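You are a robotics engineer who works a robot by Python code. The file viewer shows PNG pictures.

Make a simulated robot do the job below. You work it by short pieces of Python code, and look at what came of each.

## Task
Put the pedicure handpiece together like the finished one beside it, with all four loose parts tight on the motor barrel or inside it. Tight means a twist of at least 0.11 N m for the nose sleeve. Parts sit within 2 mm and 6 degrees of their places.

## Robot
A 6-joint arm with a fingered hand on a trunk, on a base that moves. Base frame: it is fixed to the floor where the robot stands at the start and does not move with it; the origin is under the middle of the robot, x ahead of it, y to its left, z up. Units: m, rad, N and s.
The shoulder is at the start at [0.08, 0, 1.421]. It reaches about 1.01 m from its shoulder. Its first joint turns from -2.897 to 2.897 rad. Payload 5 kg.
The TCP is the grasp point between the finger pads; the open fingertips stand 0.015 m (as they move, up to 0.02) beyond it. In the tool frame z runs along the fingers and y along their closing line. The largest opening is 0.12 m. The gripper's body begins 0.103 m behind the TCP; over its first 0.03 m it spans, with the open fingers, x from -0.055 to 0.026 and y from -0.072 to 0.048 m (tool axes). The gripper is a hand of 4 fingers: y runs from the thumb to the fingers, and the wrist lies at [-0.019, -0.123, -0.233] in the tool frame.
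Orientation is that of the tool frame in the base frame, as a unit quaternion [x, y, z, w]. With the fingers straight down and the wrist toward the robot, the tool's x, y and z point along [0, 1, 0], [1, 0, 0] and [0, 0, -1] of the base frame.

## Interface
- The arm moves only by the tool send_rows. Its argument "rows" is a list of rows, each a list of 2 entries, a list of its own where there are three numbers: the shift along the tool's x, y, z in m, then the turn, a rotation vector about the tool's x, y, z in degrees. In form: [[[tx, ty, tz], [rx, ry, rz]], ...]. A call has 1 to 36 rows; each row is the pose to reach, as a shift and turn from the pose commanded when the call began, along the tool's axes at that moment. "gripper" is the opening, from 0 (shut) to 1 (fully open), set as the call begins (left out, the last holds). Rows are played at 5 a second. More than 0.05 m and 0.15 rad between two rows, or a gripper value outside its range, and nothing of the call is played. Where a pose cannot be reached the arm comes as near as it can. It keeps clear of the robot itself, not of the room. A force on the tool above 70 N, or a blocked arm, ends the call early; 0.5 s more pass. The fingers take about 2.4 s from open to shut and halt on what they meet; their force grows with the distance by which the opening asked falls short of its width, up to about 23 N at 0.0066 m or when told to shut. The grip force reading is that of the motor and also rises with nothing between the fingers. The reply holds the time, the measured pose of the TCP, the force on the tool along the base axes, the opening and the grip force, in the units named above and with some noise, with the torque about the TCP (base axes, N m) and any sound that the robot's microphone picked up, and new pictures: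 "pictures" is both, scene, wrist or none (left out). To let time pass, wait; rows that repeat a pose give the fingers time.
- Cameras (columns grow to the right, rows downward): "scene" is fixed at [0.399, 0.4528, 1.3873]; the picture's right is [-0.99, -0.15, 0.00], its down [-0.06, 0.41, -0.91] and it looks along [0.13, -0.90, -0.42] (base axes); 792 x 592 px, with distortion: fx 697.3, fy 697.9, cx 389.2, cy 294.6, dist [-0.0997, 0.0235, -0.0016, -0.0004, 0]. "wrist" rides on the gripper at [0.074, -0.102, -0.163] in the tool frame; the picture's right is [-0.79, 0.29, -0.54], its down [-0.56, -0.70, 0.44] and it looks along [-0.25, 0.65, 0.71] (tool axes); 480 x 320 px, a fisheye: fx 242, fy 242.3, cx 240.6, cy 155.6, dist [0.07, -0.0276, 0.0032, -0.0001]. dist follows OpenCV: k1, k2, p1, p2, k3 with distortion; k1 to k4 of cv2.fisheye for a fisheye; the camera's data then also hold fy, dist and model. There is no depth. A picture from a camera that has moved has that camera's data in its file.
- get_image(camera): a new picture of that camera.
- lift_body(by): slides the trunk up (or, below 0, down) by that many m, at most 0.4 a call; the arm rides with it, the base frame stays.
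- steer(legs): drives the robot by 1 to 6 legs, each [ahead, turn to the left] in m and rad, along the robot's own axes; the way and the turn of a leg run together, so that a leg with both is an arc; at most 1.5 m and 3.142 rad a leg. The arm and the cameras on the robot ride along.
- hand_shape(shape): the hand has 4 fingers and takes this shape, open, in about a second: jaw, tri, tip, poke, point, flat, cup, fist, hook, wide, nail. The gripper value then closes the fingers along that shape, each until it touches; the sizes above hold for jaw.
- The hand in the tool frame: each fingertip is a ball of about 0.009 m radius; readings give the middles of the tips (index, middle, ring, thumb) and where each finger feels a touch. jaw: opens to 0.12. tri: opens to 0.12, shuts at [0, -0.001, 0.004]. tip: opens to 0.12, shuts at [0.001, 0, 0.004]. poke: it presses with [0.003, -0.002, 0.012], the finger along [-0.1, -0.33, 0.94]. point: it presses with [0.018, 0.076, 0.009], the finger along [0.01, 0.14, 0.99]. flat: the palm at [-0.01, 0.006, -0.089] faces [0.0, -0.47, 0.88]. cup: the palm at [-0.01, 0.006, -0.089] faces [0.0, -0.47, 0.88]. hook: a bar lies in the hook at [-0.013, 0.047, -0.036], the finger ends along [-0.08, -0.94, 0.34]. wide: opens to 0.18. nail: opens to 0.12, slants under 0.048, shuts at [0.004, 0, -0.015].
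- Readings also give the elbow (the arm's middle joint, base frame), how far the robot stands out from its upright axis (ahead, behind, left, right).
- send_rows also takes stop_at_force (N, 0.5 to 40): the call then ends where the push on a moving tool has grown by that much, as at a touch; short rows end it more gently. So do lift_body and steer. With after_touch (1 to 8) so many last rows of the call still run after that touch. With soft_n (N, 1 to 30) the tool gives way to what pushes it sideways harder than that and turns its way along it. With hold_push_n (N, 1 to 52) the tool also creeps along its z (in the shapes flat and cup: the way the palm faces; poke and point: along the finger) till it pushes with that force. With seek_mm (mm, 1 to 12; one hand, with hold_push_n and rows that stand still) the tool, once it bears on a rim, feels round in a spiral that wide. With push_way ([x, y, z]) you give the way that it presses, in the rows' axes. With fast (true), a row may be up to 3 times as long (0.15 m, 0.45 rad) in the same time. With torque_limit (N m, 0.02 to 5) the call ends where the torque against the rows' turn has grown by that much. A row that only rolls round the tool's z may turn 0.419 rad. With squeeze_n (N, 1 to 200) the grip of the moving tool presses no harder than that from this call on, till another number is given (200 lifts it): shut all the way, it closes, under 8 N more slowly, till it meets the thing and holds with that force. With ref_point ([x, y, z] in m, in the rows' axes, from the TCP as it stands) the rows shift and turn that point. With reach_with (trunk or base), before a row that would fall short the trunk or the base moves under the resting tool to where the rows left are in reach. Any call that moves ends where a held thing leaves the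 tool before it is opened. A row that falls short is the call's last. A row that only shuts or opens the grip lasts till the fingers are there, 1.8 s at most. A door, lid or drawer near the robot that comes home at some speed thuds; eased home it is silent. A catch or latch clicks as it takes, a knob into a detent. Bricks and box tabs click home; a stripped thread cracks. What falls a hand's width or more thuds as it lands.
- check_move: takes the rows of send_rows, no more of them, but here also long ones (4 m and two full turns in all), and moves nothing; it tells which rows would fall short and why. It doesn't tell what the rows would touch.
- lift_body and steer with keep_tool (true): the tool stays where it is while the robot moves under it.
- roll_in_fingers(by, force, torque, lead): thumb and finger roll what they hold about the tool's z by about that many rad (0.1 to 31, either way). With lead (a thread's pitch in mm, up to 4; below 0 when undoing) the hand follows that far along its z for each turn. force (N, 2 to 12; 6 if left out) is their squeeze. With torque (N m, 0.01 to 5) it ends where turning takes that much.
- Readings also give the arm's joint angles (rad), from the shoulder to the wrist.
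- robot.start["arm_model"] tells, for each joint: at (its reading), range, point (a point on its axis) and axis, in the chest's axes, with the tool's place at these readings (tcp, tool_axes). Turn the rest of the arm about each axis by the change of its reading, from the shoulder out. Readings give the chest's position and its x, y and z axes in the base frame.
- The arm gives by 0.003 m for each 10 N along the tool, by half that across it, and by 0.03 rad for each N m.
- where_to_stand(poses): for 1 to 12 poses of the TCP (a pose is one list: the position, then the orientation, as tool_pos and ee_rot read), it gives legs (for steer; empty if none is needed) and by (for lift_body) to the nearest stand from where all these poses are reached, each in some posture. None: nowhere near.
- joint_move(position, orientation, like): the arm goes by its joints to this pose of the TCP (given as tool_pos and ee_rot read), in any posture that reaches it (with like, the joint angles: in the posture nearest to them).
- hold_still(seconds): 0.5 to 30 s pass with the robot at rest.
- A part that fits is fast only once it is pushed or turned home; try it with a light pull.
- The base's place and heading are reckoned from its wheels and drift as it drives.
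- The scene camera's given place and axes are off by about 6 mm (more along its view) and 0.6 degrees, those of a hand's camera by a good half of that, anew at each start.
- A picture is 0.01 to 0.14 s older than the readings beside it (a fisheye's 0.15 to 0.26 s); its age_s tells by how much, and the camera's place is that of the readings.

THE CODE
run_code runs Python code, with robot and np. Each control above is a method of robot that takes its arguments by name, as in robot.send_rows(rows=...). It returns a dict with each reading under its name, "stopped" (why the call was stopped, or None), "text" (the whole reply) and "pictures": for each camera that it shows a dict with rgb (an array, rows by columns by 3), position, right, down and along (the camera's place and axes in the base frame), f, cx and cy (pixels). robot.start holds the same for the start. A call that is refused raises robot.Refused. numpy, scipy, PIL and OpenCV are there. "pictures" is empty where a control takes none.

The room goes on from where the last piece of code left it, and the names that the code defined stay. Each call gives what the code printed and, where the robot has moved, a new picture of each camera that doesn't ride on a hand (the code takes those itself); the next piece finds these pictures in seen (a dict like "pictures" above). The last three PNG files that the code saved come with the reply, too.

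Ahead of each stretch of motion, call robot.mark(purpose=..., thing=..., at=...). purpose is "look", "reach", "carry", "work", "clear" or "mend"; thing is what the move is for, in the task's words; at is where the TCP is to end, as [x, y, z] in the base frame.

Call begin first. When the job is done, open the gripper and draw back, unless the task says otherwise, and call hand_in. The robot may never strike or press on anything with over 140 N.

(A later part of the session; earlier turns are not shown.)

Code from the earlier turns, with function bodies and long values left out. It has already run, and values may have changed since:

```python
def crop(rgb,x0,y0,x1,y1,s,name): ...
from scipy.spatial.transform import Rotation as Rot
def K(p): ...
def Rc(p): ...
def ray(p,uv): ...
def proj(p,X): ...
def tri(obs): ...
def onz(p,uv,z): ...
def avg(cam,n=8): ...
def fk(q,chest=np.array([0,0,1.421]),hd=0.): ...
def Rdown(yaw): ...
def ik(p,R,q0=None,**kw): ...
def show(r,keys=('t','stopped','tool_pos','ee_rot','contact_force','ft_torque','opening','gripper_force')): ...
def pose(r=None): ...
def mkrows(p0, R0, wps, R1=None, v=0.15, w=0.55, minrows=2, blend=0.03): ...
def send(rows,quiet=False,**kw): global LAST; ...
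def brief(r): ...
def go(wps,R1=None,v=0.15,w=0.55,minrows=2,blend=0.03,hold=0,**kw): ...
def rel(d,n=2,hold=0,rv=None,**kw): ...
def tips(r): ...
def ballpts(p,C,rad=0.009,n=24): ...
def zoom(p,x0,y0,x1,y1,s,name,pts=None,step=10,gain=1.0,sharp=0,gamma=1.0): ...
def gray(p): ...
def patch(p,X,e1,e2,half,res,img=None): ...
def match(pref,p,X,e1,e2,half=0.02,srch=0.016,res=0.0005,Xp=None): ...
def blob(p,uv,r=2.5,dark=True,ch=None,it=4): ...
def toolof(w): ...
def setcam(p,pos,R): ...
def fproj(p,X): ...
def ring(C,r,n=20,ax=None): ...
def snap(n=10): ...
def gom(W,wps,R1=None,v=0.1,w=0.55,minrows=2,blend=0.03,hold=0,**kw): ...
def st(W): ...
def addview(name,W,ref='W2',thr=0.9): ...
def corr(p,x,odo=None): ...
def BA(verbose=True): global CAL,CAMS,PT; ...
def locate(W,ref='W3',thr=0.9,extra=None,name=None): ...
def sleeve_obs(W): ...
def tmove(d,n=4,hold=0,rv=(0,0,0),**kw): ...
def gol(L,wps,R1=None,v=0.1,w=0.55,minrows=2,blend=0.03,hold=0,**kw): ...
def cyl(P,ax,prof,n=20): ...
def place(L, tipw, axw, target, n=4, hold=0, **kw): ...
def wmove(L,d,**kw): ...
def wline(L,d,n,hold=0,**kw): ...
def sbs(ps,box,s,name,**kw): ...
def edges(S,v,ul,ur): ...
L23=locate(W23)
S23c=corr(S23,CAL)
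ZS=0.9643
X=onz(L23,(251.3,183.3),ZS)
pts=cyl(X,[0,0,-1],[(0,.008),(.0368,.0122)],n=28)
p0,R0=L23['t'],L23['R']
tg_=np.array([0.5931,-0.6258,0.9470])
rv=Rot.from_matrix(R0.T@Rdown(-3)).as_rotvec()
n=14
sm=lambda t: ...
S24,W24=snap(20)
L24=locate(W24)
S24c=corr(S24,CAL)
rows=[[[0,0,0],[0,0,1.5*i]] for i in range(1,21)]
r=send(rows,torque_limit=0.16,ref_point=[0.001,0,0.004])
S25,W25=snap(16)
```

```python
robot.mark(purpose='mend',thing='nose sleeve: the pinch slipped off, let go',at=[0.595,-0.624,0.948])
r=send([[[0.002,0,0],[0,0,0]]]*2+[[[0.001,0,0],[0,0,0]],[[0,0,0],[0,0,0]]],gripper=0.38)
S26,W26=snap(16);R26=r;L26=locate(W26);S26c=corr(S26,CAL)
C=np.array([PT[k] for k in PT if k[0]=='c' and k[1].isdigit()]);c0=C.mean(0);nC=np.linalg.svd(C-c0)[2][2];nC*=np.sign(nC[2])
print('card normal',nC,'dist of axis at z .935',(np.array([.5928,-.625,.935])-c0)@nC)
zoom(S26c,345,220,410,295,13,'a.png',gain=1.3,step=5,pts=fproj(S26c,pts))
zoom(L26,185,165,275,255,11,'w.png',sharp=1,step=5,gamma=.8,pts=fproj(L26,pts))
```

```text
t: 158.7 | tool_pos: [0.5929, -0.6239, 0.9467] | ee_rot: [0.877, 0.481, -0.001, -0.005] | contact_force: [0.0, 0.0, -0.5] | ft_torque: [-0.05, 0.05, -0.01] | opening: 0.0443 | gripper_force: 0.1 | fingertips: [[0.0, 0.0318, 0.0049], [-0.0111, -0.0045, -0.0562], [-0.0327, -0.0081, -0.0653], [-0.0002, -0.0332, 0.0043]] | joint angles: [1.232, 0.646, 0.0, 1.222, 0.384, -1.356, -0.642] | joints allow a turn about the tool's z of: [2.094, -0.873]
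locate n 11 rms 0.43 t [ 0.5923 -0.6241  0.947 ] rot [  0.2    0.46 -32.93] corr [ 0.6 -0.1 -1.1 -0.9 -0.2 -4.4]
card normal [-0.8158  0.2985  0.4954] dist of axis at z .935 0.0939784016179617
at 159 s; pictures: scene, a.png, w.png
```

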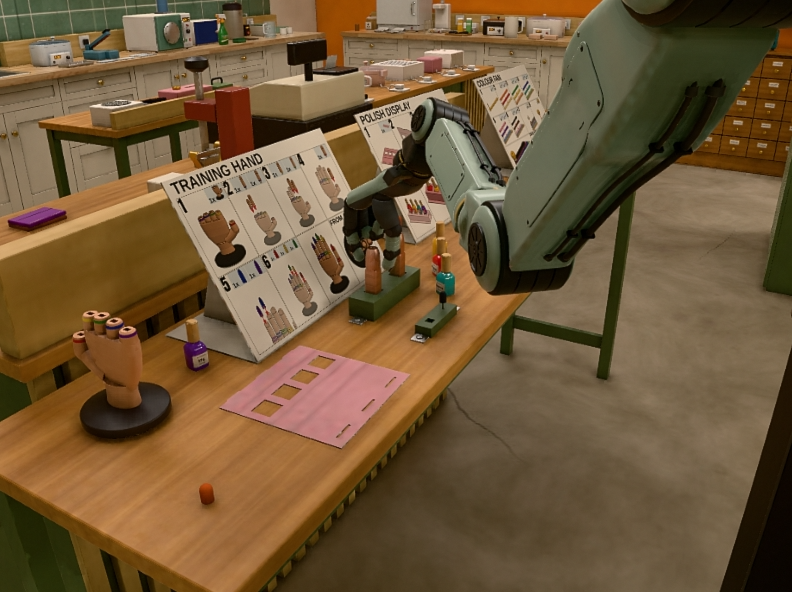

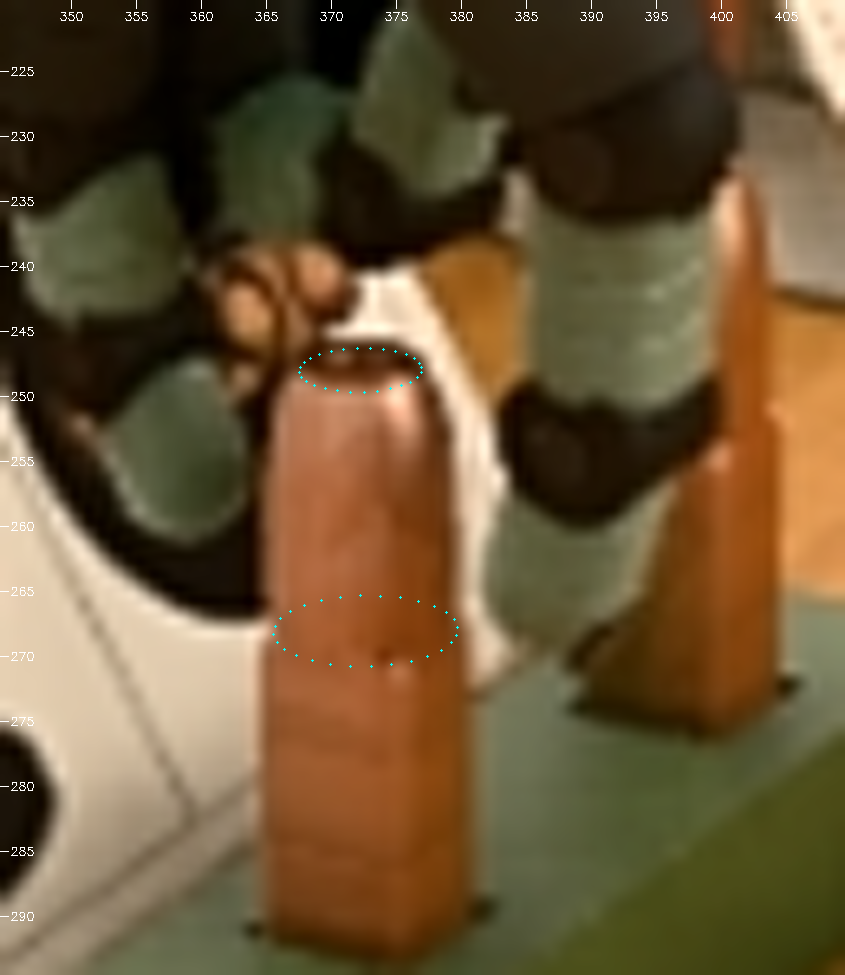

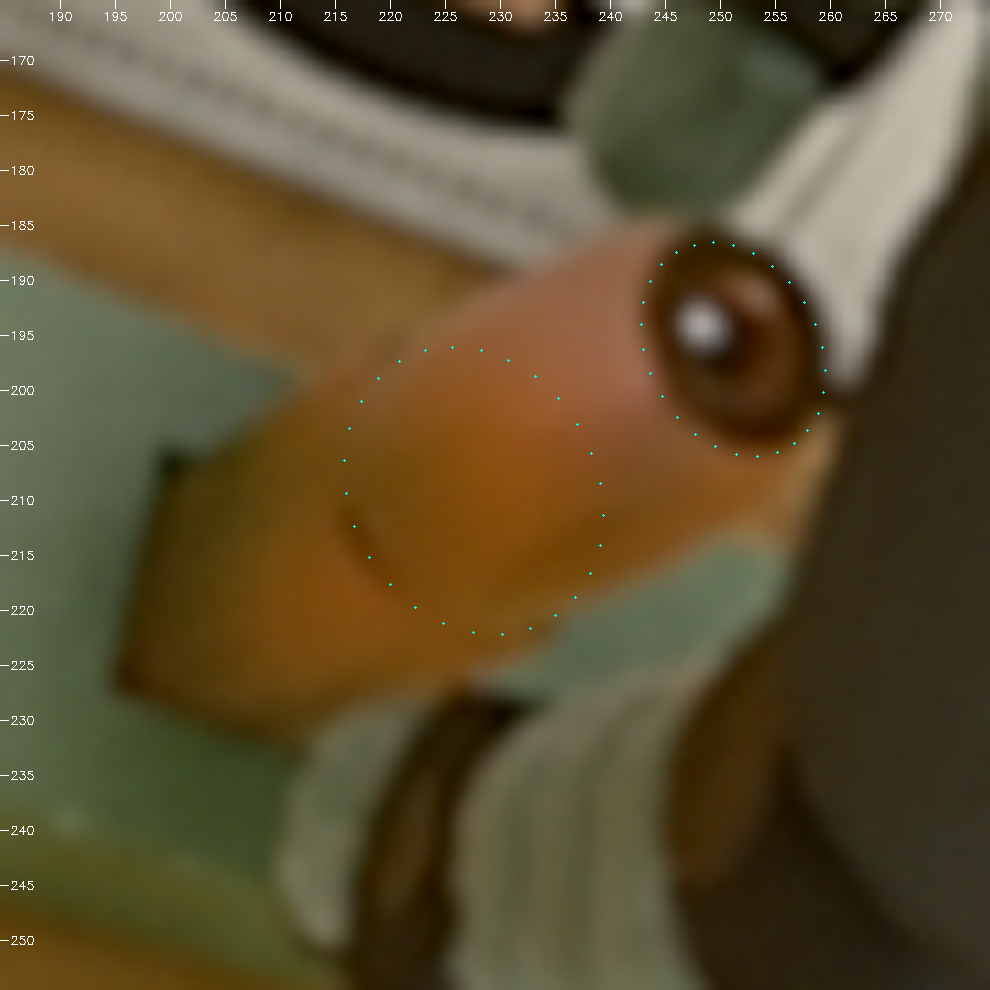

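```python
robot.mark(purpose='mend',thing='nose sleeve: grip anew with three fingers for the final twist',at=[0.5915,-0.625,0.947])
AXB=np.array([0.5928,-0.6250])
Y=-5
cen=np.r_[AXB,0.987]-Rdown(Y)@np.array([0,0.0015,0])
r=gol(L26,[cen],Rdown(Y),v=0.08,w=0.6,quiet=True)
r=robot.hand_shape(shape='tri');LAST=r;brief(r)
S27,W27=snap(10);L27=locate(W27)
cen[2]=0.9465
r=gol(L27,[cen],Rdown(Y),v=0.04,gripper=0.28)
S28,W28=snap(16);R28=r;L28=locate(W28);S28c=corr(S28,CAL)
print(L28['R'].T@(X-L28['t']))
zoom(S28c,345,220,410,295,13,'a.png',gain=1.3,step=5,pts=fproj(S28c,pts))
zoom(L28,185,155,285,255,10,'w.png',sharp=1,step=5,gamma=.8,pts=fproj(L28,pts))
```

```text
t: 161.4 | tool_pos: [0.5917, -0.627, 0.9888] | ee_rot: [0.735, 0.678, 0.0, 0.002] | contact_force: [-0.3, -0.3, 0.3] | ft_torque: [-0.01, 0.0, 0.05] | opening: 0.1122 | gripper_force: 0.0 | fingertips: [[0.0105, 0.0695, 0.0044], [-0.0123, 0.0608, 0.0052], [-0.0327, -0.0081, -0.0653], [-0.0004, -0.0687, 0.0017]] | joint angles: [1.281, 0.827, 0.0, 0.998, 0.597, -1.555, -1.122]
locate n 16 rms 0.15 t [ 0.5923 -0.6272  0.9878] rot [-0.14 -0.33 -4.66] corr [ 0.3 -0.8 -0.7  0.6 -1.5  0.7]
t: 163.5 | tool_pos: [0.591, -0.6236, 0.9472] | ee_rot: [0.735, 0.678, 0.0, 0.002] | contact_force: [-0.9, 0.1, 0.0] | ft_torque: [0.01, -0.01, 0.04] | opening: 0.0328 | gripper_force: 0.0 | fingertips: [[0.0106, 0.0243, 0.0056], [-0.0118, 0.0256, 0.0042], [-0.0327, -0.0081, -0.0653], [-0.0004, -0.0247, 0.003]] | joint angles: [1.281, 0.803, 0.0, 0.922, 0.6, -1.471, -1.178] | joints allow a turn about the tool's z of: [2.618, -0.349]
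locate n 13 rms 0.18 t [ 0.5915 -0.6243  0.946 ] rot [-0.16 -0.38 -4.76] corr [ 1.8 -1.2 -0.3 -1.2 -2.3  1.2]
[-0.0004  0.0014 -0.0183]
at 163 s; pictures: scene, a.png, w.png
```

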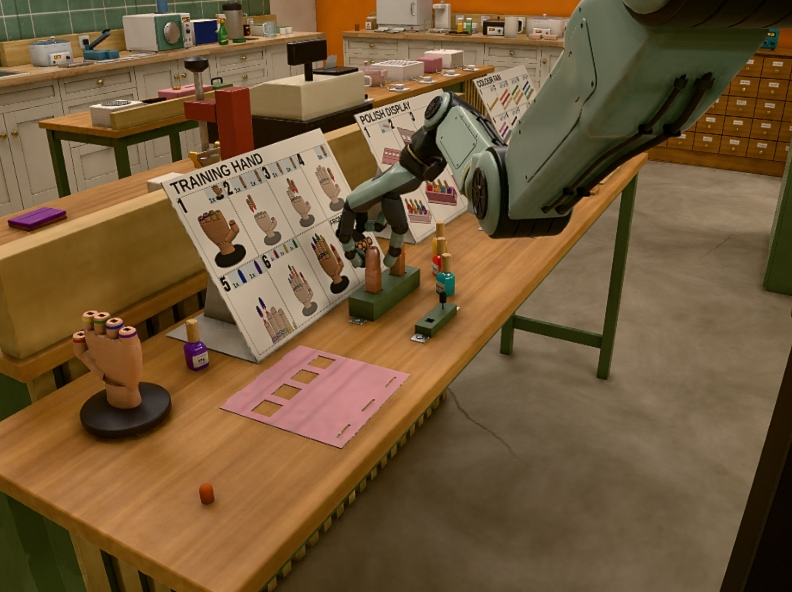

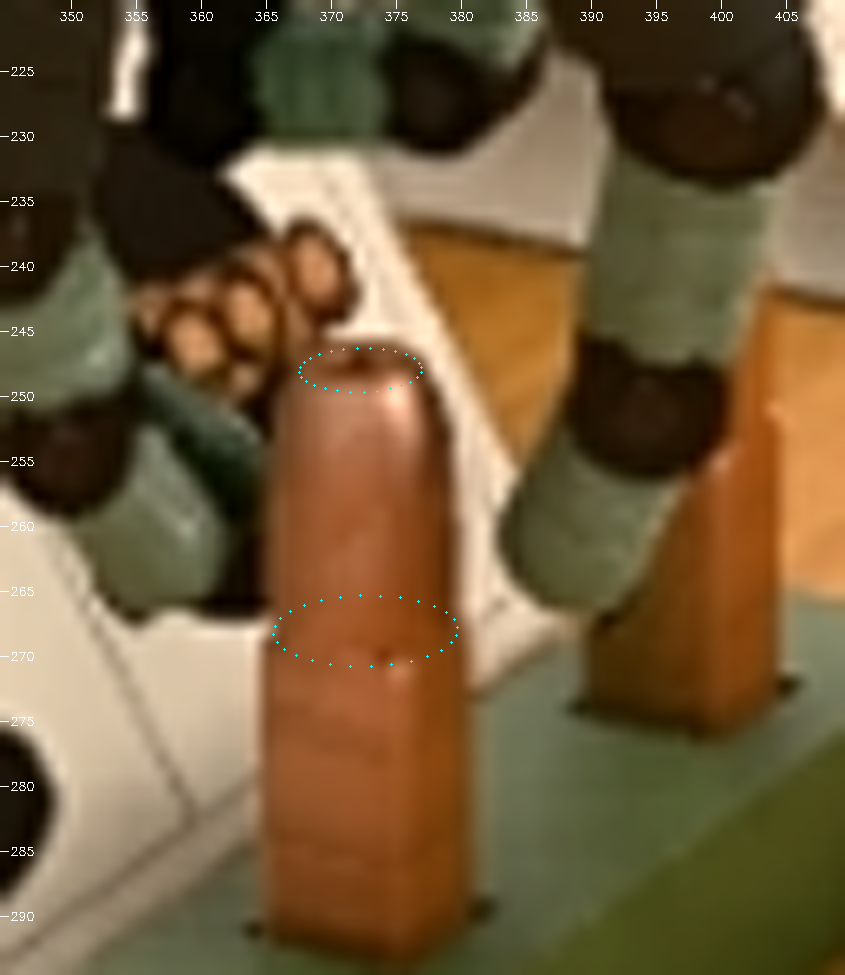

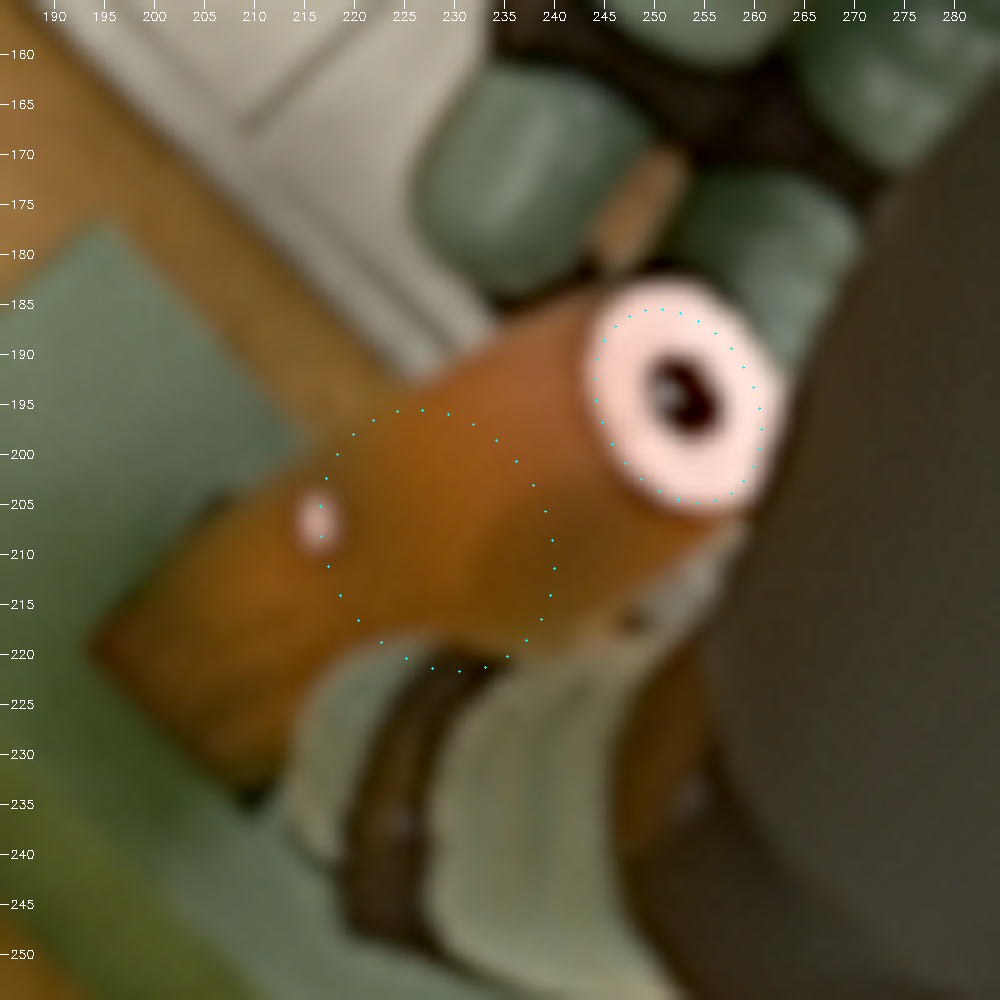

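```python
robot.mark(purpose='work',thing='nose sleeve: final measured twist',at=[0.5915,-0.6245,0.946])
r=send([[[0,0,0],[0,0,0]]],gripper=0.0,squeeze_n=22)
ok=r.get('touch') is not None and r['gripper_force']>18
print(r.get('touch'))
if ok:
    rows=[[[0,0,0],[0,0,1.5*i]] for i in range(1,9)]
    r=send(rows,torque_limit=0.16,ref_point=[0,0.0015,0.004])
```

```text
t: 165.7 | tool_pos: [0.5911, -0.6231, 0.9475] | ee_rot: [0.735, 0.678, 0.001, 0.003] | contact_force: [1.1, 0.1, 0.5] | mean force: [0.23, -0.23, 0.05] | ft_torque: [-0.04, -0.05, 0.0] | opening: 0.0149 | gripper_force: 22.1 | fingertips: [[0.0116, 0.0151, 0.0038], [-0.0111, 0.0157, 0.0044], [-0.0325, -0.006, -0.0764], [-0.0004, -0.0171, 0.0032]] | touch: [[0.0082, 0.01, 0.0035], [-0.0085, 0.0106, 0.005], -, [0.0002, -0.0095, 0.0034]] | joint angles: [1.281, 0.799, 0.0, 0.929, 0.6, -1.473, -1.176] | joints allow a turn about the tool's z of: [2.618, -0.349]
[[0.0082, 0.01, 0.0035], [-0.0085, 0.0106, 0.005], None, [0.0002, -0.0095, 0.0034]]
t: 167.7 | tool_pos: [0.5906, -0.6227, 0.9476] | ee_rot: [0.802, 0.597, 0.002, 0.001] | contact_force: [1.7, -2.0, 0.6] | ft_torque: [-0.05, -0.06, 0.11] | opening: 0.014 | gripper_force: 21.9 | fingertips: [[0.0117, 0.0139, 0.004], [-0.0116, 0.0172, 0.0051], [-0.033, -0.0042, -0.078], [-0.0019, -0.0175, 0.0025]] | touch: [[0.0076, 0.009, 0.0043], [-0.0067, 0.0123, 0.0067], -, [-0.0024, -0.01, 0.0034]] | joint angles: [1.269, 0.717, 0.0, 1.087, 0.531, -1.424, -0.946] | joints allow a turn about the tool's z of: [2.443, -0.524]
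at 168 s; pictures: scene
```

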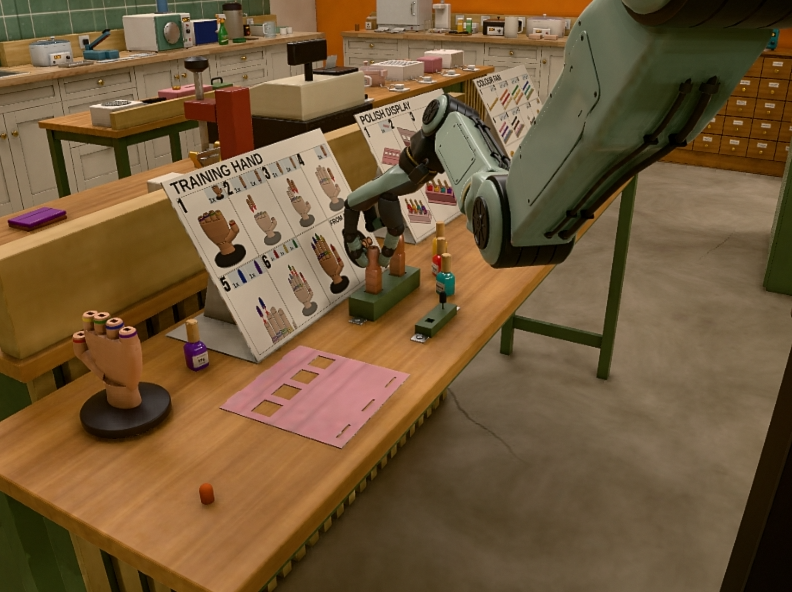

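```python
rows=[[[0,0,0],[0,0,1.25*i]] for i in range(1,7)]
r=send(rows,torque_limit=0.07,ref_point=[0,0.0015,0.004])
S29,W29=snap(12)
sbs([S28,S29],(345,228,405,298),13,'a.png',gain=1.3,step=5)
```

```text
t: 169.4 | tool_pos: [0.591, -0.6225, 0.948] | ee_rot: [0.839, 0.545, 0.0, 0.001] | contact_force: [2.9, -1.4, -0.5] | ft_torque: [-0.03, -0.06, 0.17] | opening: 0.0143 | gripper_force: 21.8 | fingertips: [[0.0117, 0.0139, 0.004], [-0.0115, 0.0181, 0.0051], [-0.033, -0.0042, -0.078], [0.0012, -0.0167, 0.0034]] | touch: [[0.007, 0.0086, 0.0041], [-0.0077, 0.0121, 0.0067], -, [-0.0001, -0.009, 0.0034]] | joint angles: [1.253, 0.672, 0.0, 1.169, 0.468, -1.389, -0.808] | joints allow a turn about the tool's z of: [2.269, -0.698]
at 169 s; pictures: scene, a.png
```

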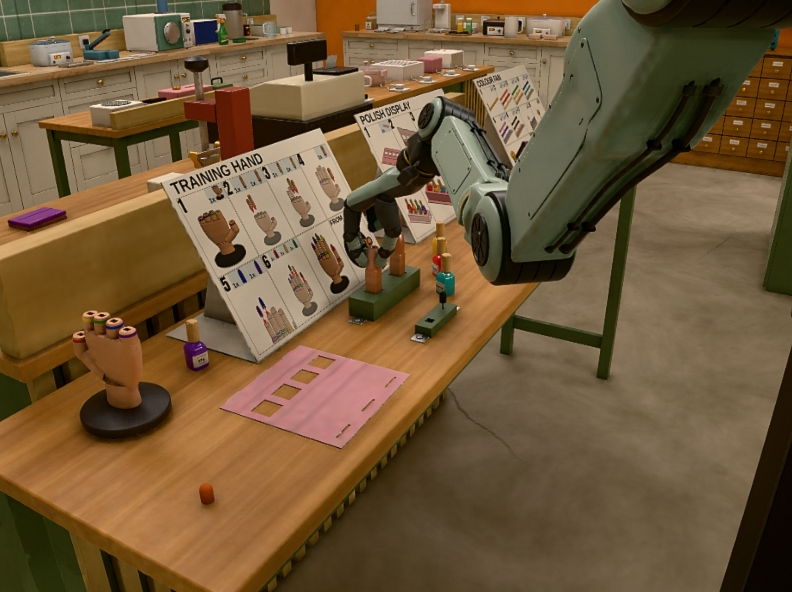

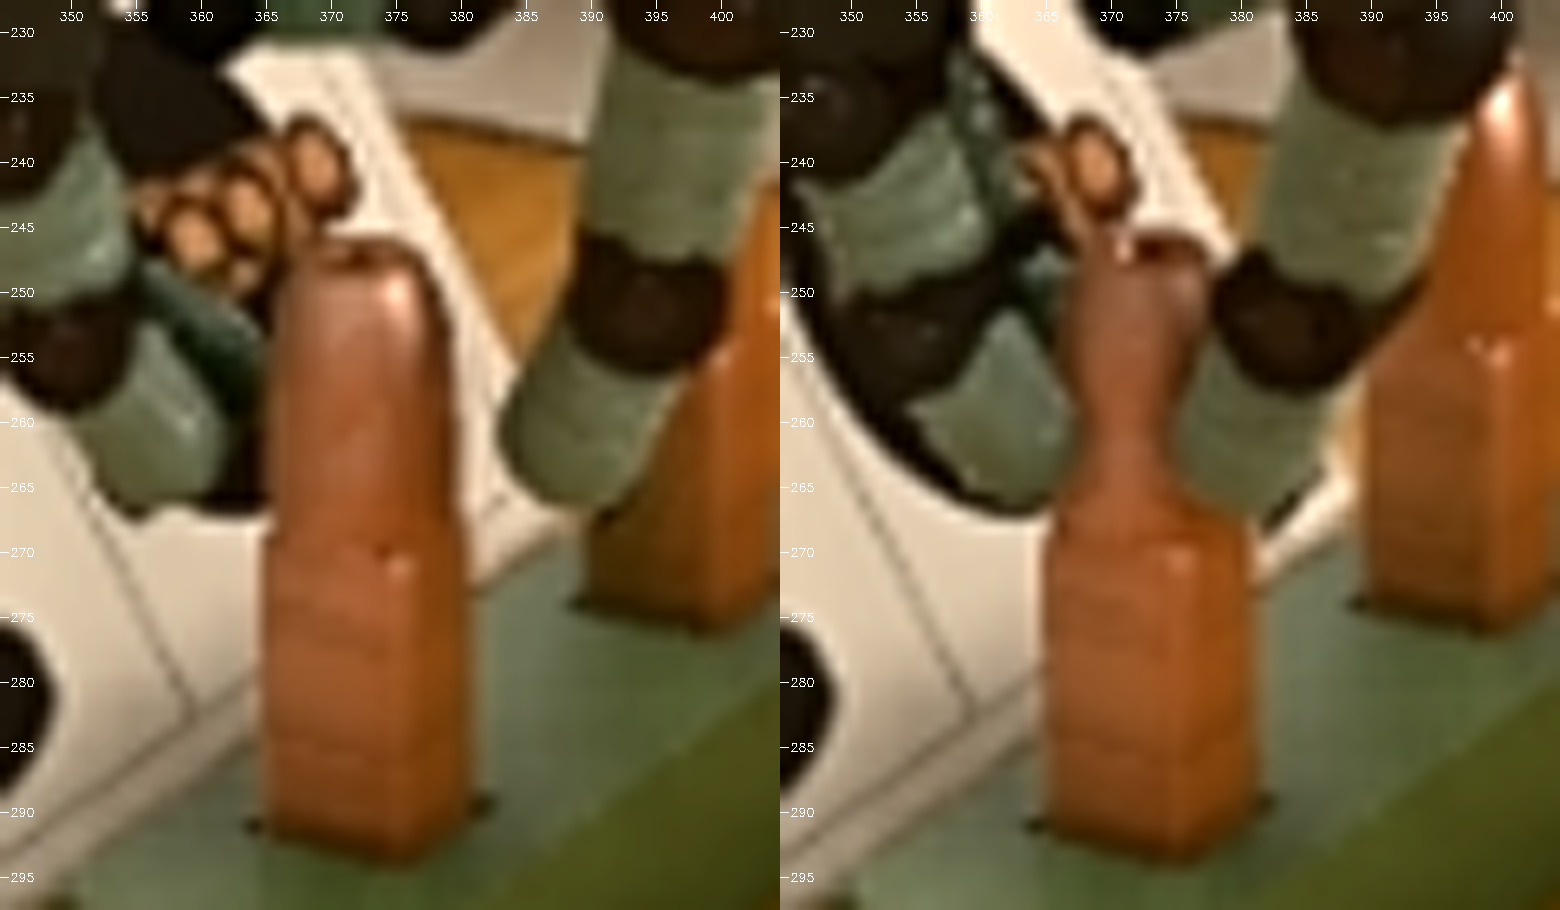

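```python
r=robot.hold_still(seconds=0.5);LAST=r;print(r['ft_torque'],r.get('mean force'),r['stopped'])
assert r['ft_torque'][2]>0.125
L29=locate(W29)
MD=PT['mand_head'].copy()
robot.mark(purpose='clear',thing='nose sleeve',at=[0.591,-0.623,0.99])
p0,R0=L29['t'],L29['R']
r=send([[[0,0,0],[0,0,0]]]*2+[[[0,0,-0.004],[0,0,0]]],gripper=0.3,quiet=True)
p0=p0+[0,0,0.004]
robot.mark(purpose='reach',thing='mandrel (bit) in the rack',at=[float(MD[0]),float(MD[1]),0.892])
rows=mkrows(p0,R0,[[p0[0],p0[1],1.0],[0.51,-0.612,0.985],[MD[0],MD[1]-0.001,0.935]],Rdown(0),v=0.15,blend=0.025)
r=send(rows,quiet=True)
r=robot.hand_shape(shape='tip');LAST=r;brief(r)
S30,W30=snap(20);R30=r;L30=locate(W30);S30c=corr(S30,CAL)
zoom(S30c,350,220,480,335,9,'a.png',gain=1.3,step=10)
zoom(L30,0,0,480,320,3,'w.png',step=20,sharp=1)
```

```text
[-0.04, -0.07, 0.16] [2.63, 0.31, -0.43] None
locate n 9 rms 0.21 t [ 0.5917 -0.6218  0.9466] rot [ -0.17  -0.07 -24.25] corr [ 0.8 -0.1 -1.  -1.4 -0.1 -1.8]
t: 175.6 | tool_pos: [0.4692, -0.6098, 0.9351] | ee_rot: [0.707, 0.708, 0.001, 0.001] | contact_force: [-0.3, -0.5, 0.1] | ft_torque: [-0.02, 0.02, -0.03] | opening: 0.1082 | gripper_force: 0.1 | fingertips: [[0.0007, 0.0672, 0.0032], [-0.0121, -0.004, -0.0505], [-0.0329, -0.0086, -0.0654], [0.0001, -0.0697, 0.0017]] | joint angles: [1.463, 0.705, 0.0, 1.075, 0.646, -1.67, -1.353]
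locate n 18 rms 0.2 t [ 0.4679 -0.6101  0.9345] rot [-0.   -0.14 -0.16] corr [ 0.  -1.4 -0.1 -2.4 -2.  -1.5]
at 184 s; pictures: scene, a.png, w.png
```

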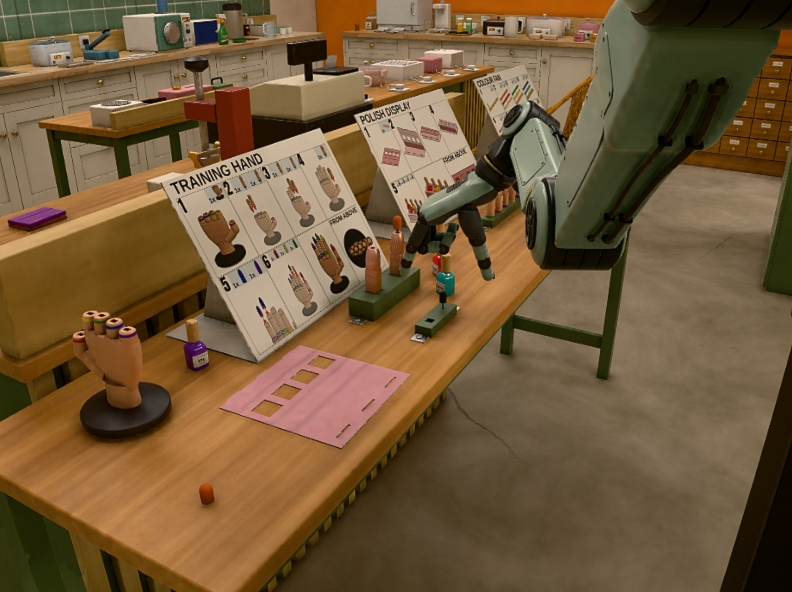

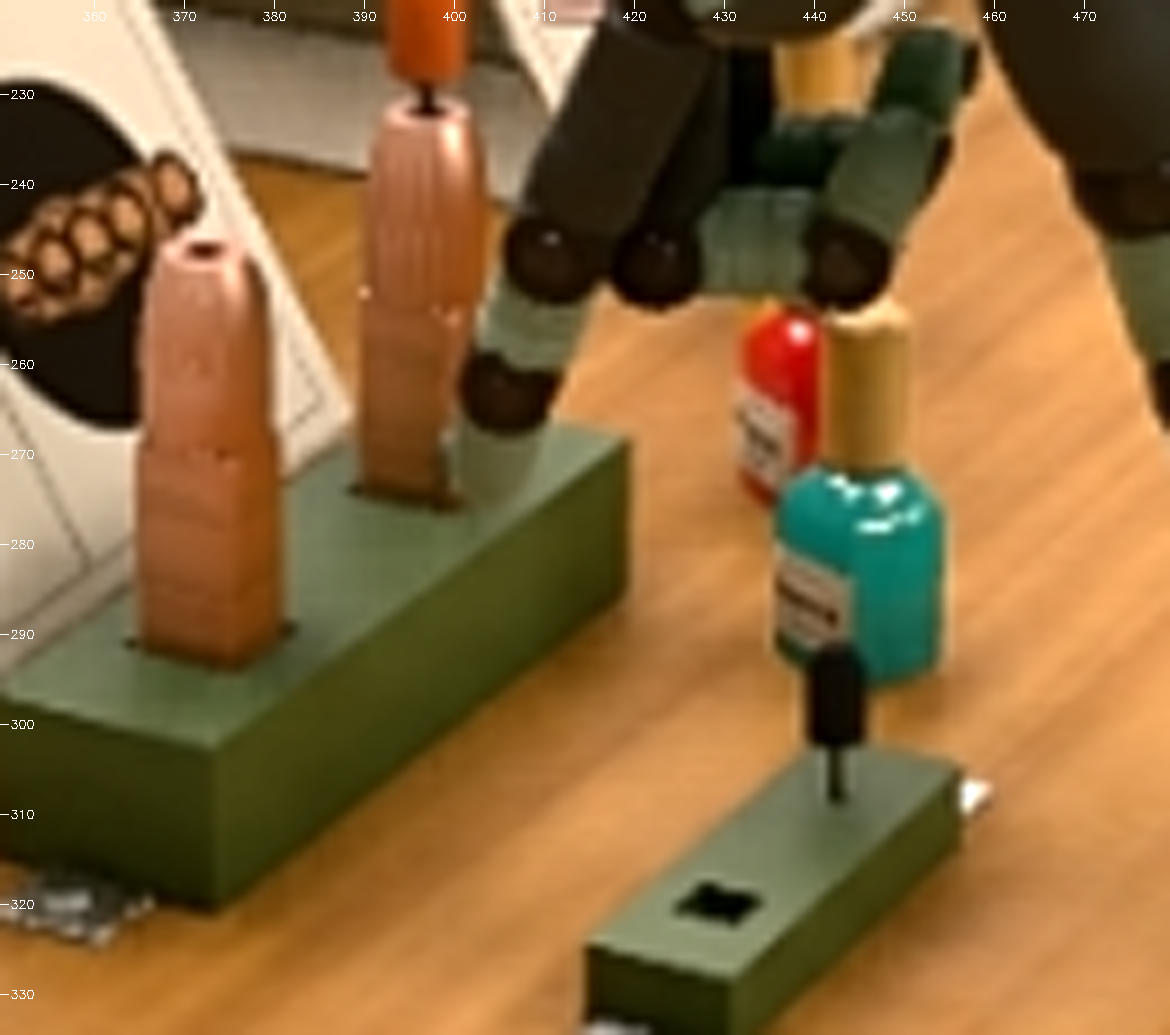

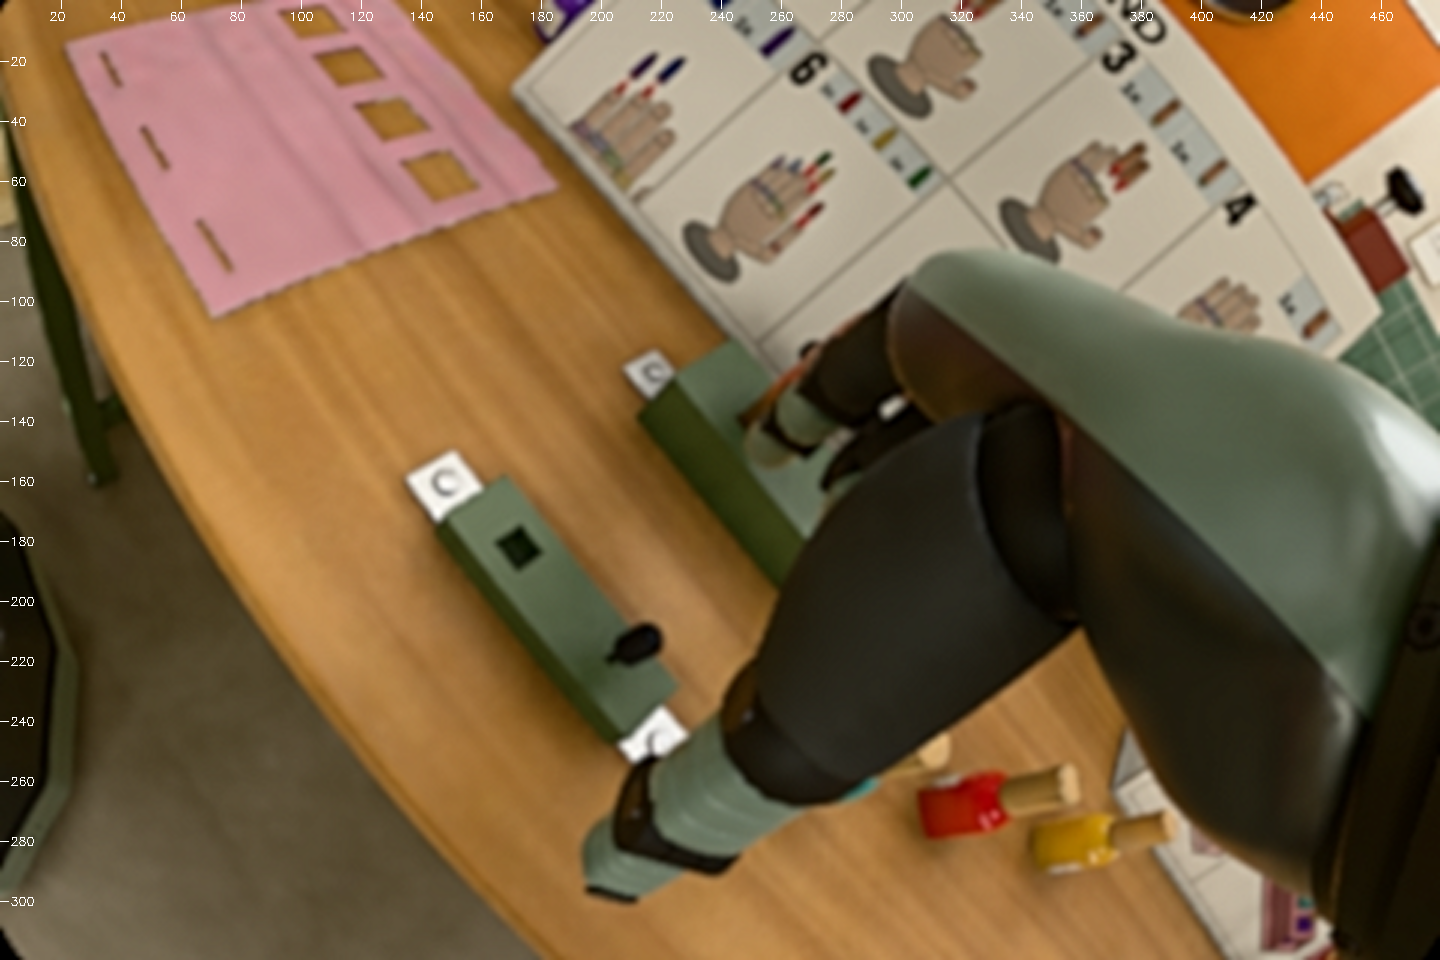

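```python
base,e=tri([(S30c,(442.4,308.0)),(L30,(202.7,219.0))]);print('shank at rack',base,e)
hc,e=tri([(S30c,(442.45,296.8)),(L30,(212.7,213.8))]);print('head centre',hc,e)
def mand(P,ax=(0,0,-1)):  # P = centre of the head's underside
    return cyl(P,ax,[(0,.0052),(-.013,.0052),(-.0165,.0037),(-.0182,.0005),(0.012,.0012)],n=20)
hb=np.array([hc[0],hc[1],onz(S30c,(442.45,301.3),0.88)[2]])
o,d=ray(S30c,(442.45,301.3));hb=o+d*(hc[1]-o[1])/d[1];print('head underside',hb)
zoom(S30c,430,283,456,315,28,'a.png',gain=1.5,step=5,pts=fproj(S30c,mand(hb)))
zoom(L30,195,198,230,230,28,'w.png',step=5,sharp=1,gamma=.7,pts=fproj(L30,mand(hb)))
print(L30['R'].T@(hb-L30['t']))
```

```text
shank at rack [ 0.4699 -0.6069  0.8671] [0.0001, 0.0001]
head centre [ 0.4705 -0.6079  0.8878] [0.0001, 0.0001]
head underside [ 0.4702 -0.6079  0.8793]
[0.0022 0.0022 0.0552]
at 184 s; pictures: a.png, w.png
```

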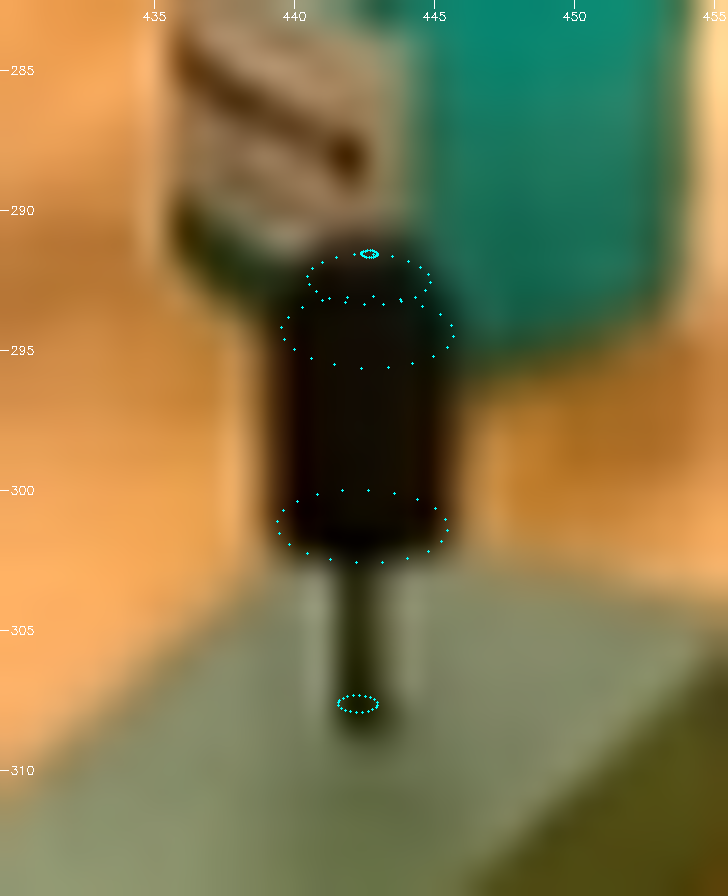

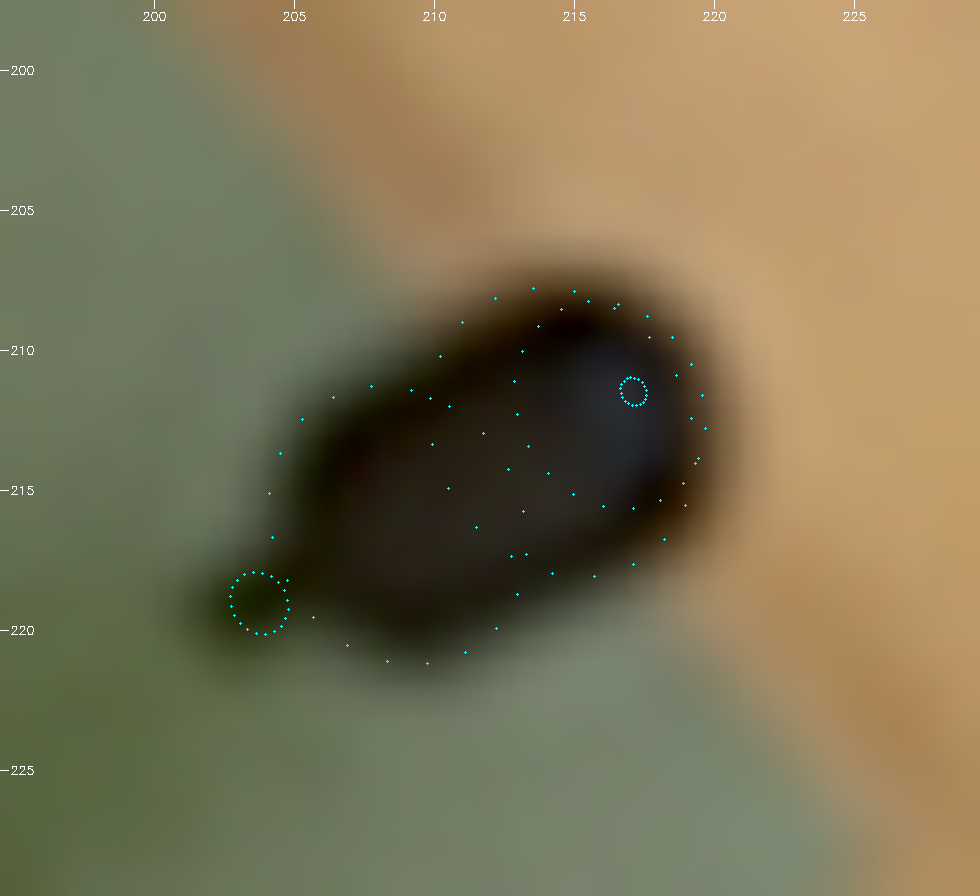

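```python
r=tmove([0.0013,0.0022,0.042],n=9,gripper=0.16)
S31,W31=snap(12);R31=r;L31=locate(W31);S31c=corr(S31,CAL)
print(L31['R'].T@(hb-L31['t']))
zoom(S31c,415,270,470,320,16,'a.png',gain=1.5,step=5,pts=fproj(S31c,mand(hb)))
zoom(L31,205,165,270,240,13,'w.png',step=5,sharp=1,gamma=.7,pts=fproj(L31,mand(hb)))
```

```text
t: 188.3 | tool_pos: [0.4713, -0.6063, 0.8942] | ee_rot: [0.707, 0.708, 0.001, 0.001] | contact_force: [0.1, 0.0, 0.0] | ft_torque: [0.0, 0.01, -0.04] | opening: 0.0208 | gripper_force: 0.1 | fingertips: [[0.0019, 0.0153, 0.0037], [-0.011, -0.0042, -0.0555], [-0.0332, -0.0084, -0.0659], [0.0, -0.0184, 0.0028]] | joint angles: [1.459, 0.689, 0.0, 0.981, 0.642, -1.581, -1.415] | joints allow a turn about the tool's z of: [3.316, -0.349]
locate n 10 rms 0.16 t [ 0.4698 -0.6071  0.8934] rot [-0.05 -0.03 -0.15] corr [ 0.1 -0.7 -1.2 -0.5  0.9  0.2]
[-0.0008  0.0005  0.0141]
at 188 s; pictures: scene, a.png, w.png
```

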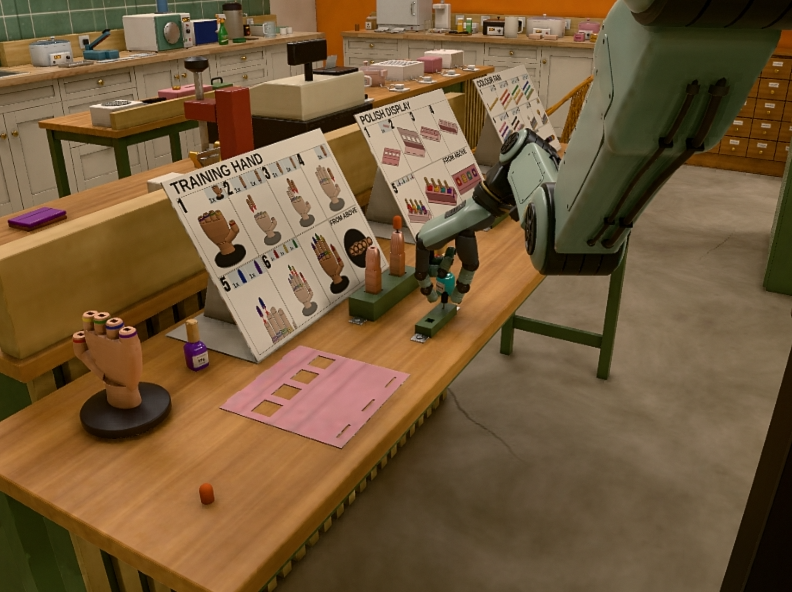

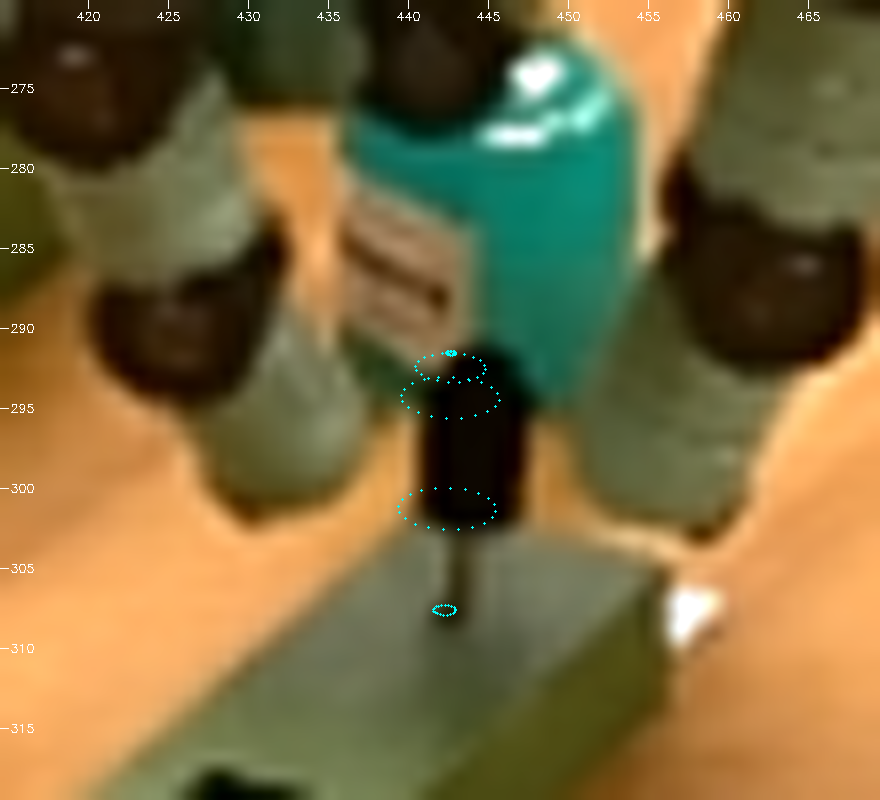

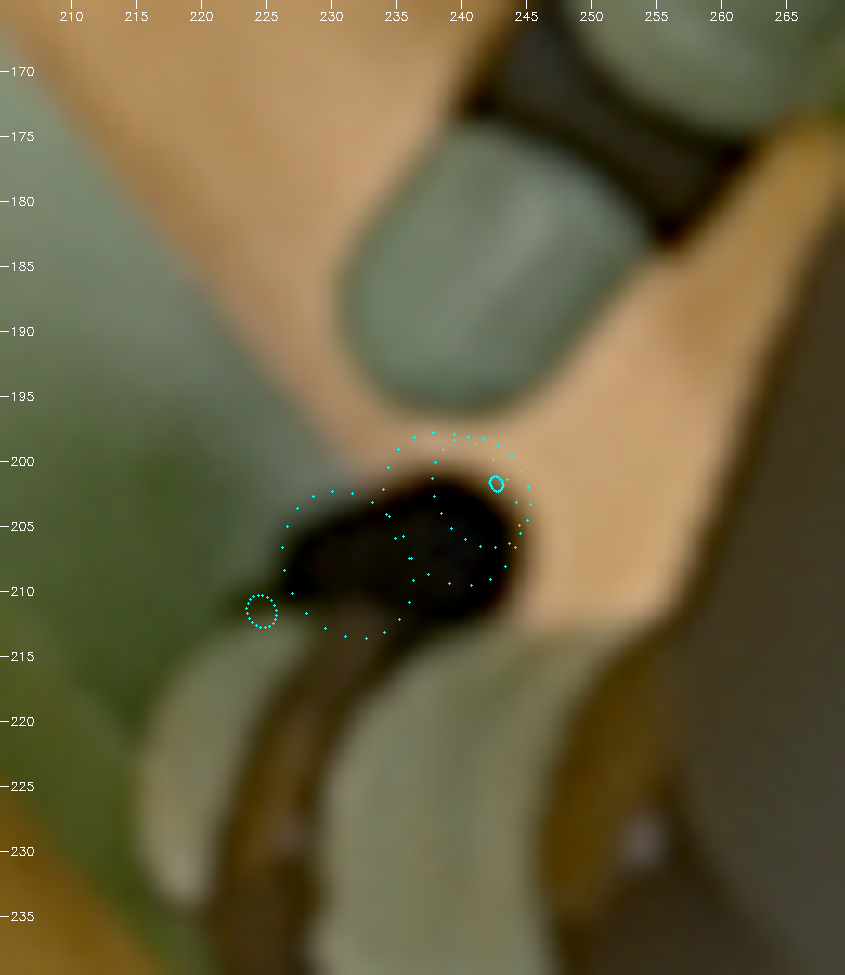

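```python
def darkc(S,v0,v1,u0,u1):
    g=gray(S)[v0:v1,u0:u1];w=np.clip(45-g,0,None);return (w.sum(0)*np.arange(u0,u1)).sum()/w.sum()
for i in range(6):
    a=robot.get_image(camera='scene')['pictures']['scene'];print(round(darkc(a,297,302,437,451),2),a['age_s'])
S31b,W31b=snap(12);L31b=locate(W31b)
sbs([S30,S31,S31b],(430,283,456,315),20,'a.png',gain=1.5,step=5)
sbs([W31,W31b],(215,185,255,225),18,'w.png',gamma=.6,sharp=1,step=5)
```

```text
444.02 0.088
444.02 0.088
444.03 0.088
444.02 0.088
444.03 0.088
444.01 0.088
locate n 10 rms 0.16 t [ 0.4698 -0.6071  0.8934] rot [-0.05 -0.03 -0.15] corr [ 0.1 -0.6 -1.2 -0.6  0.9  0.2]
at 188 s; pictures: a.png, w.png
```

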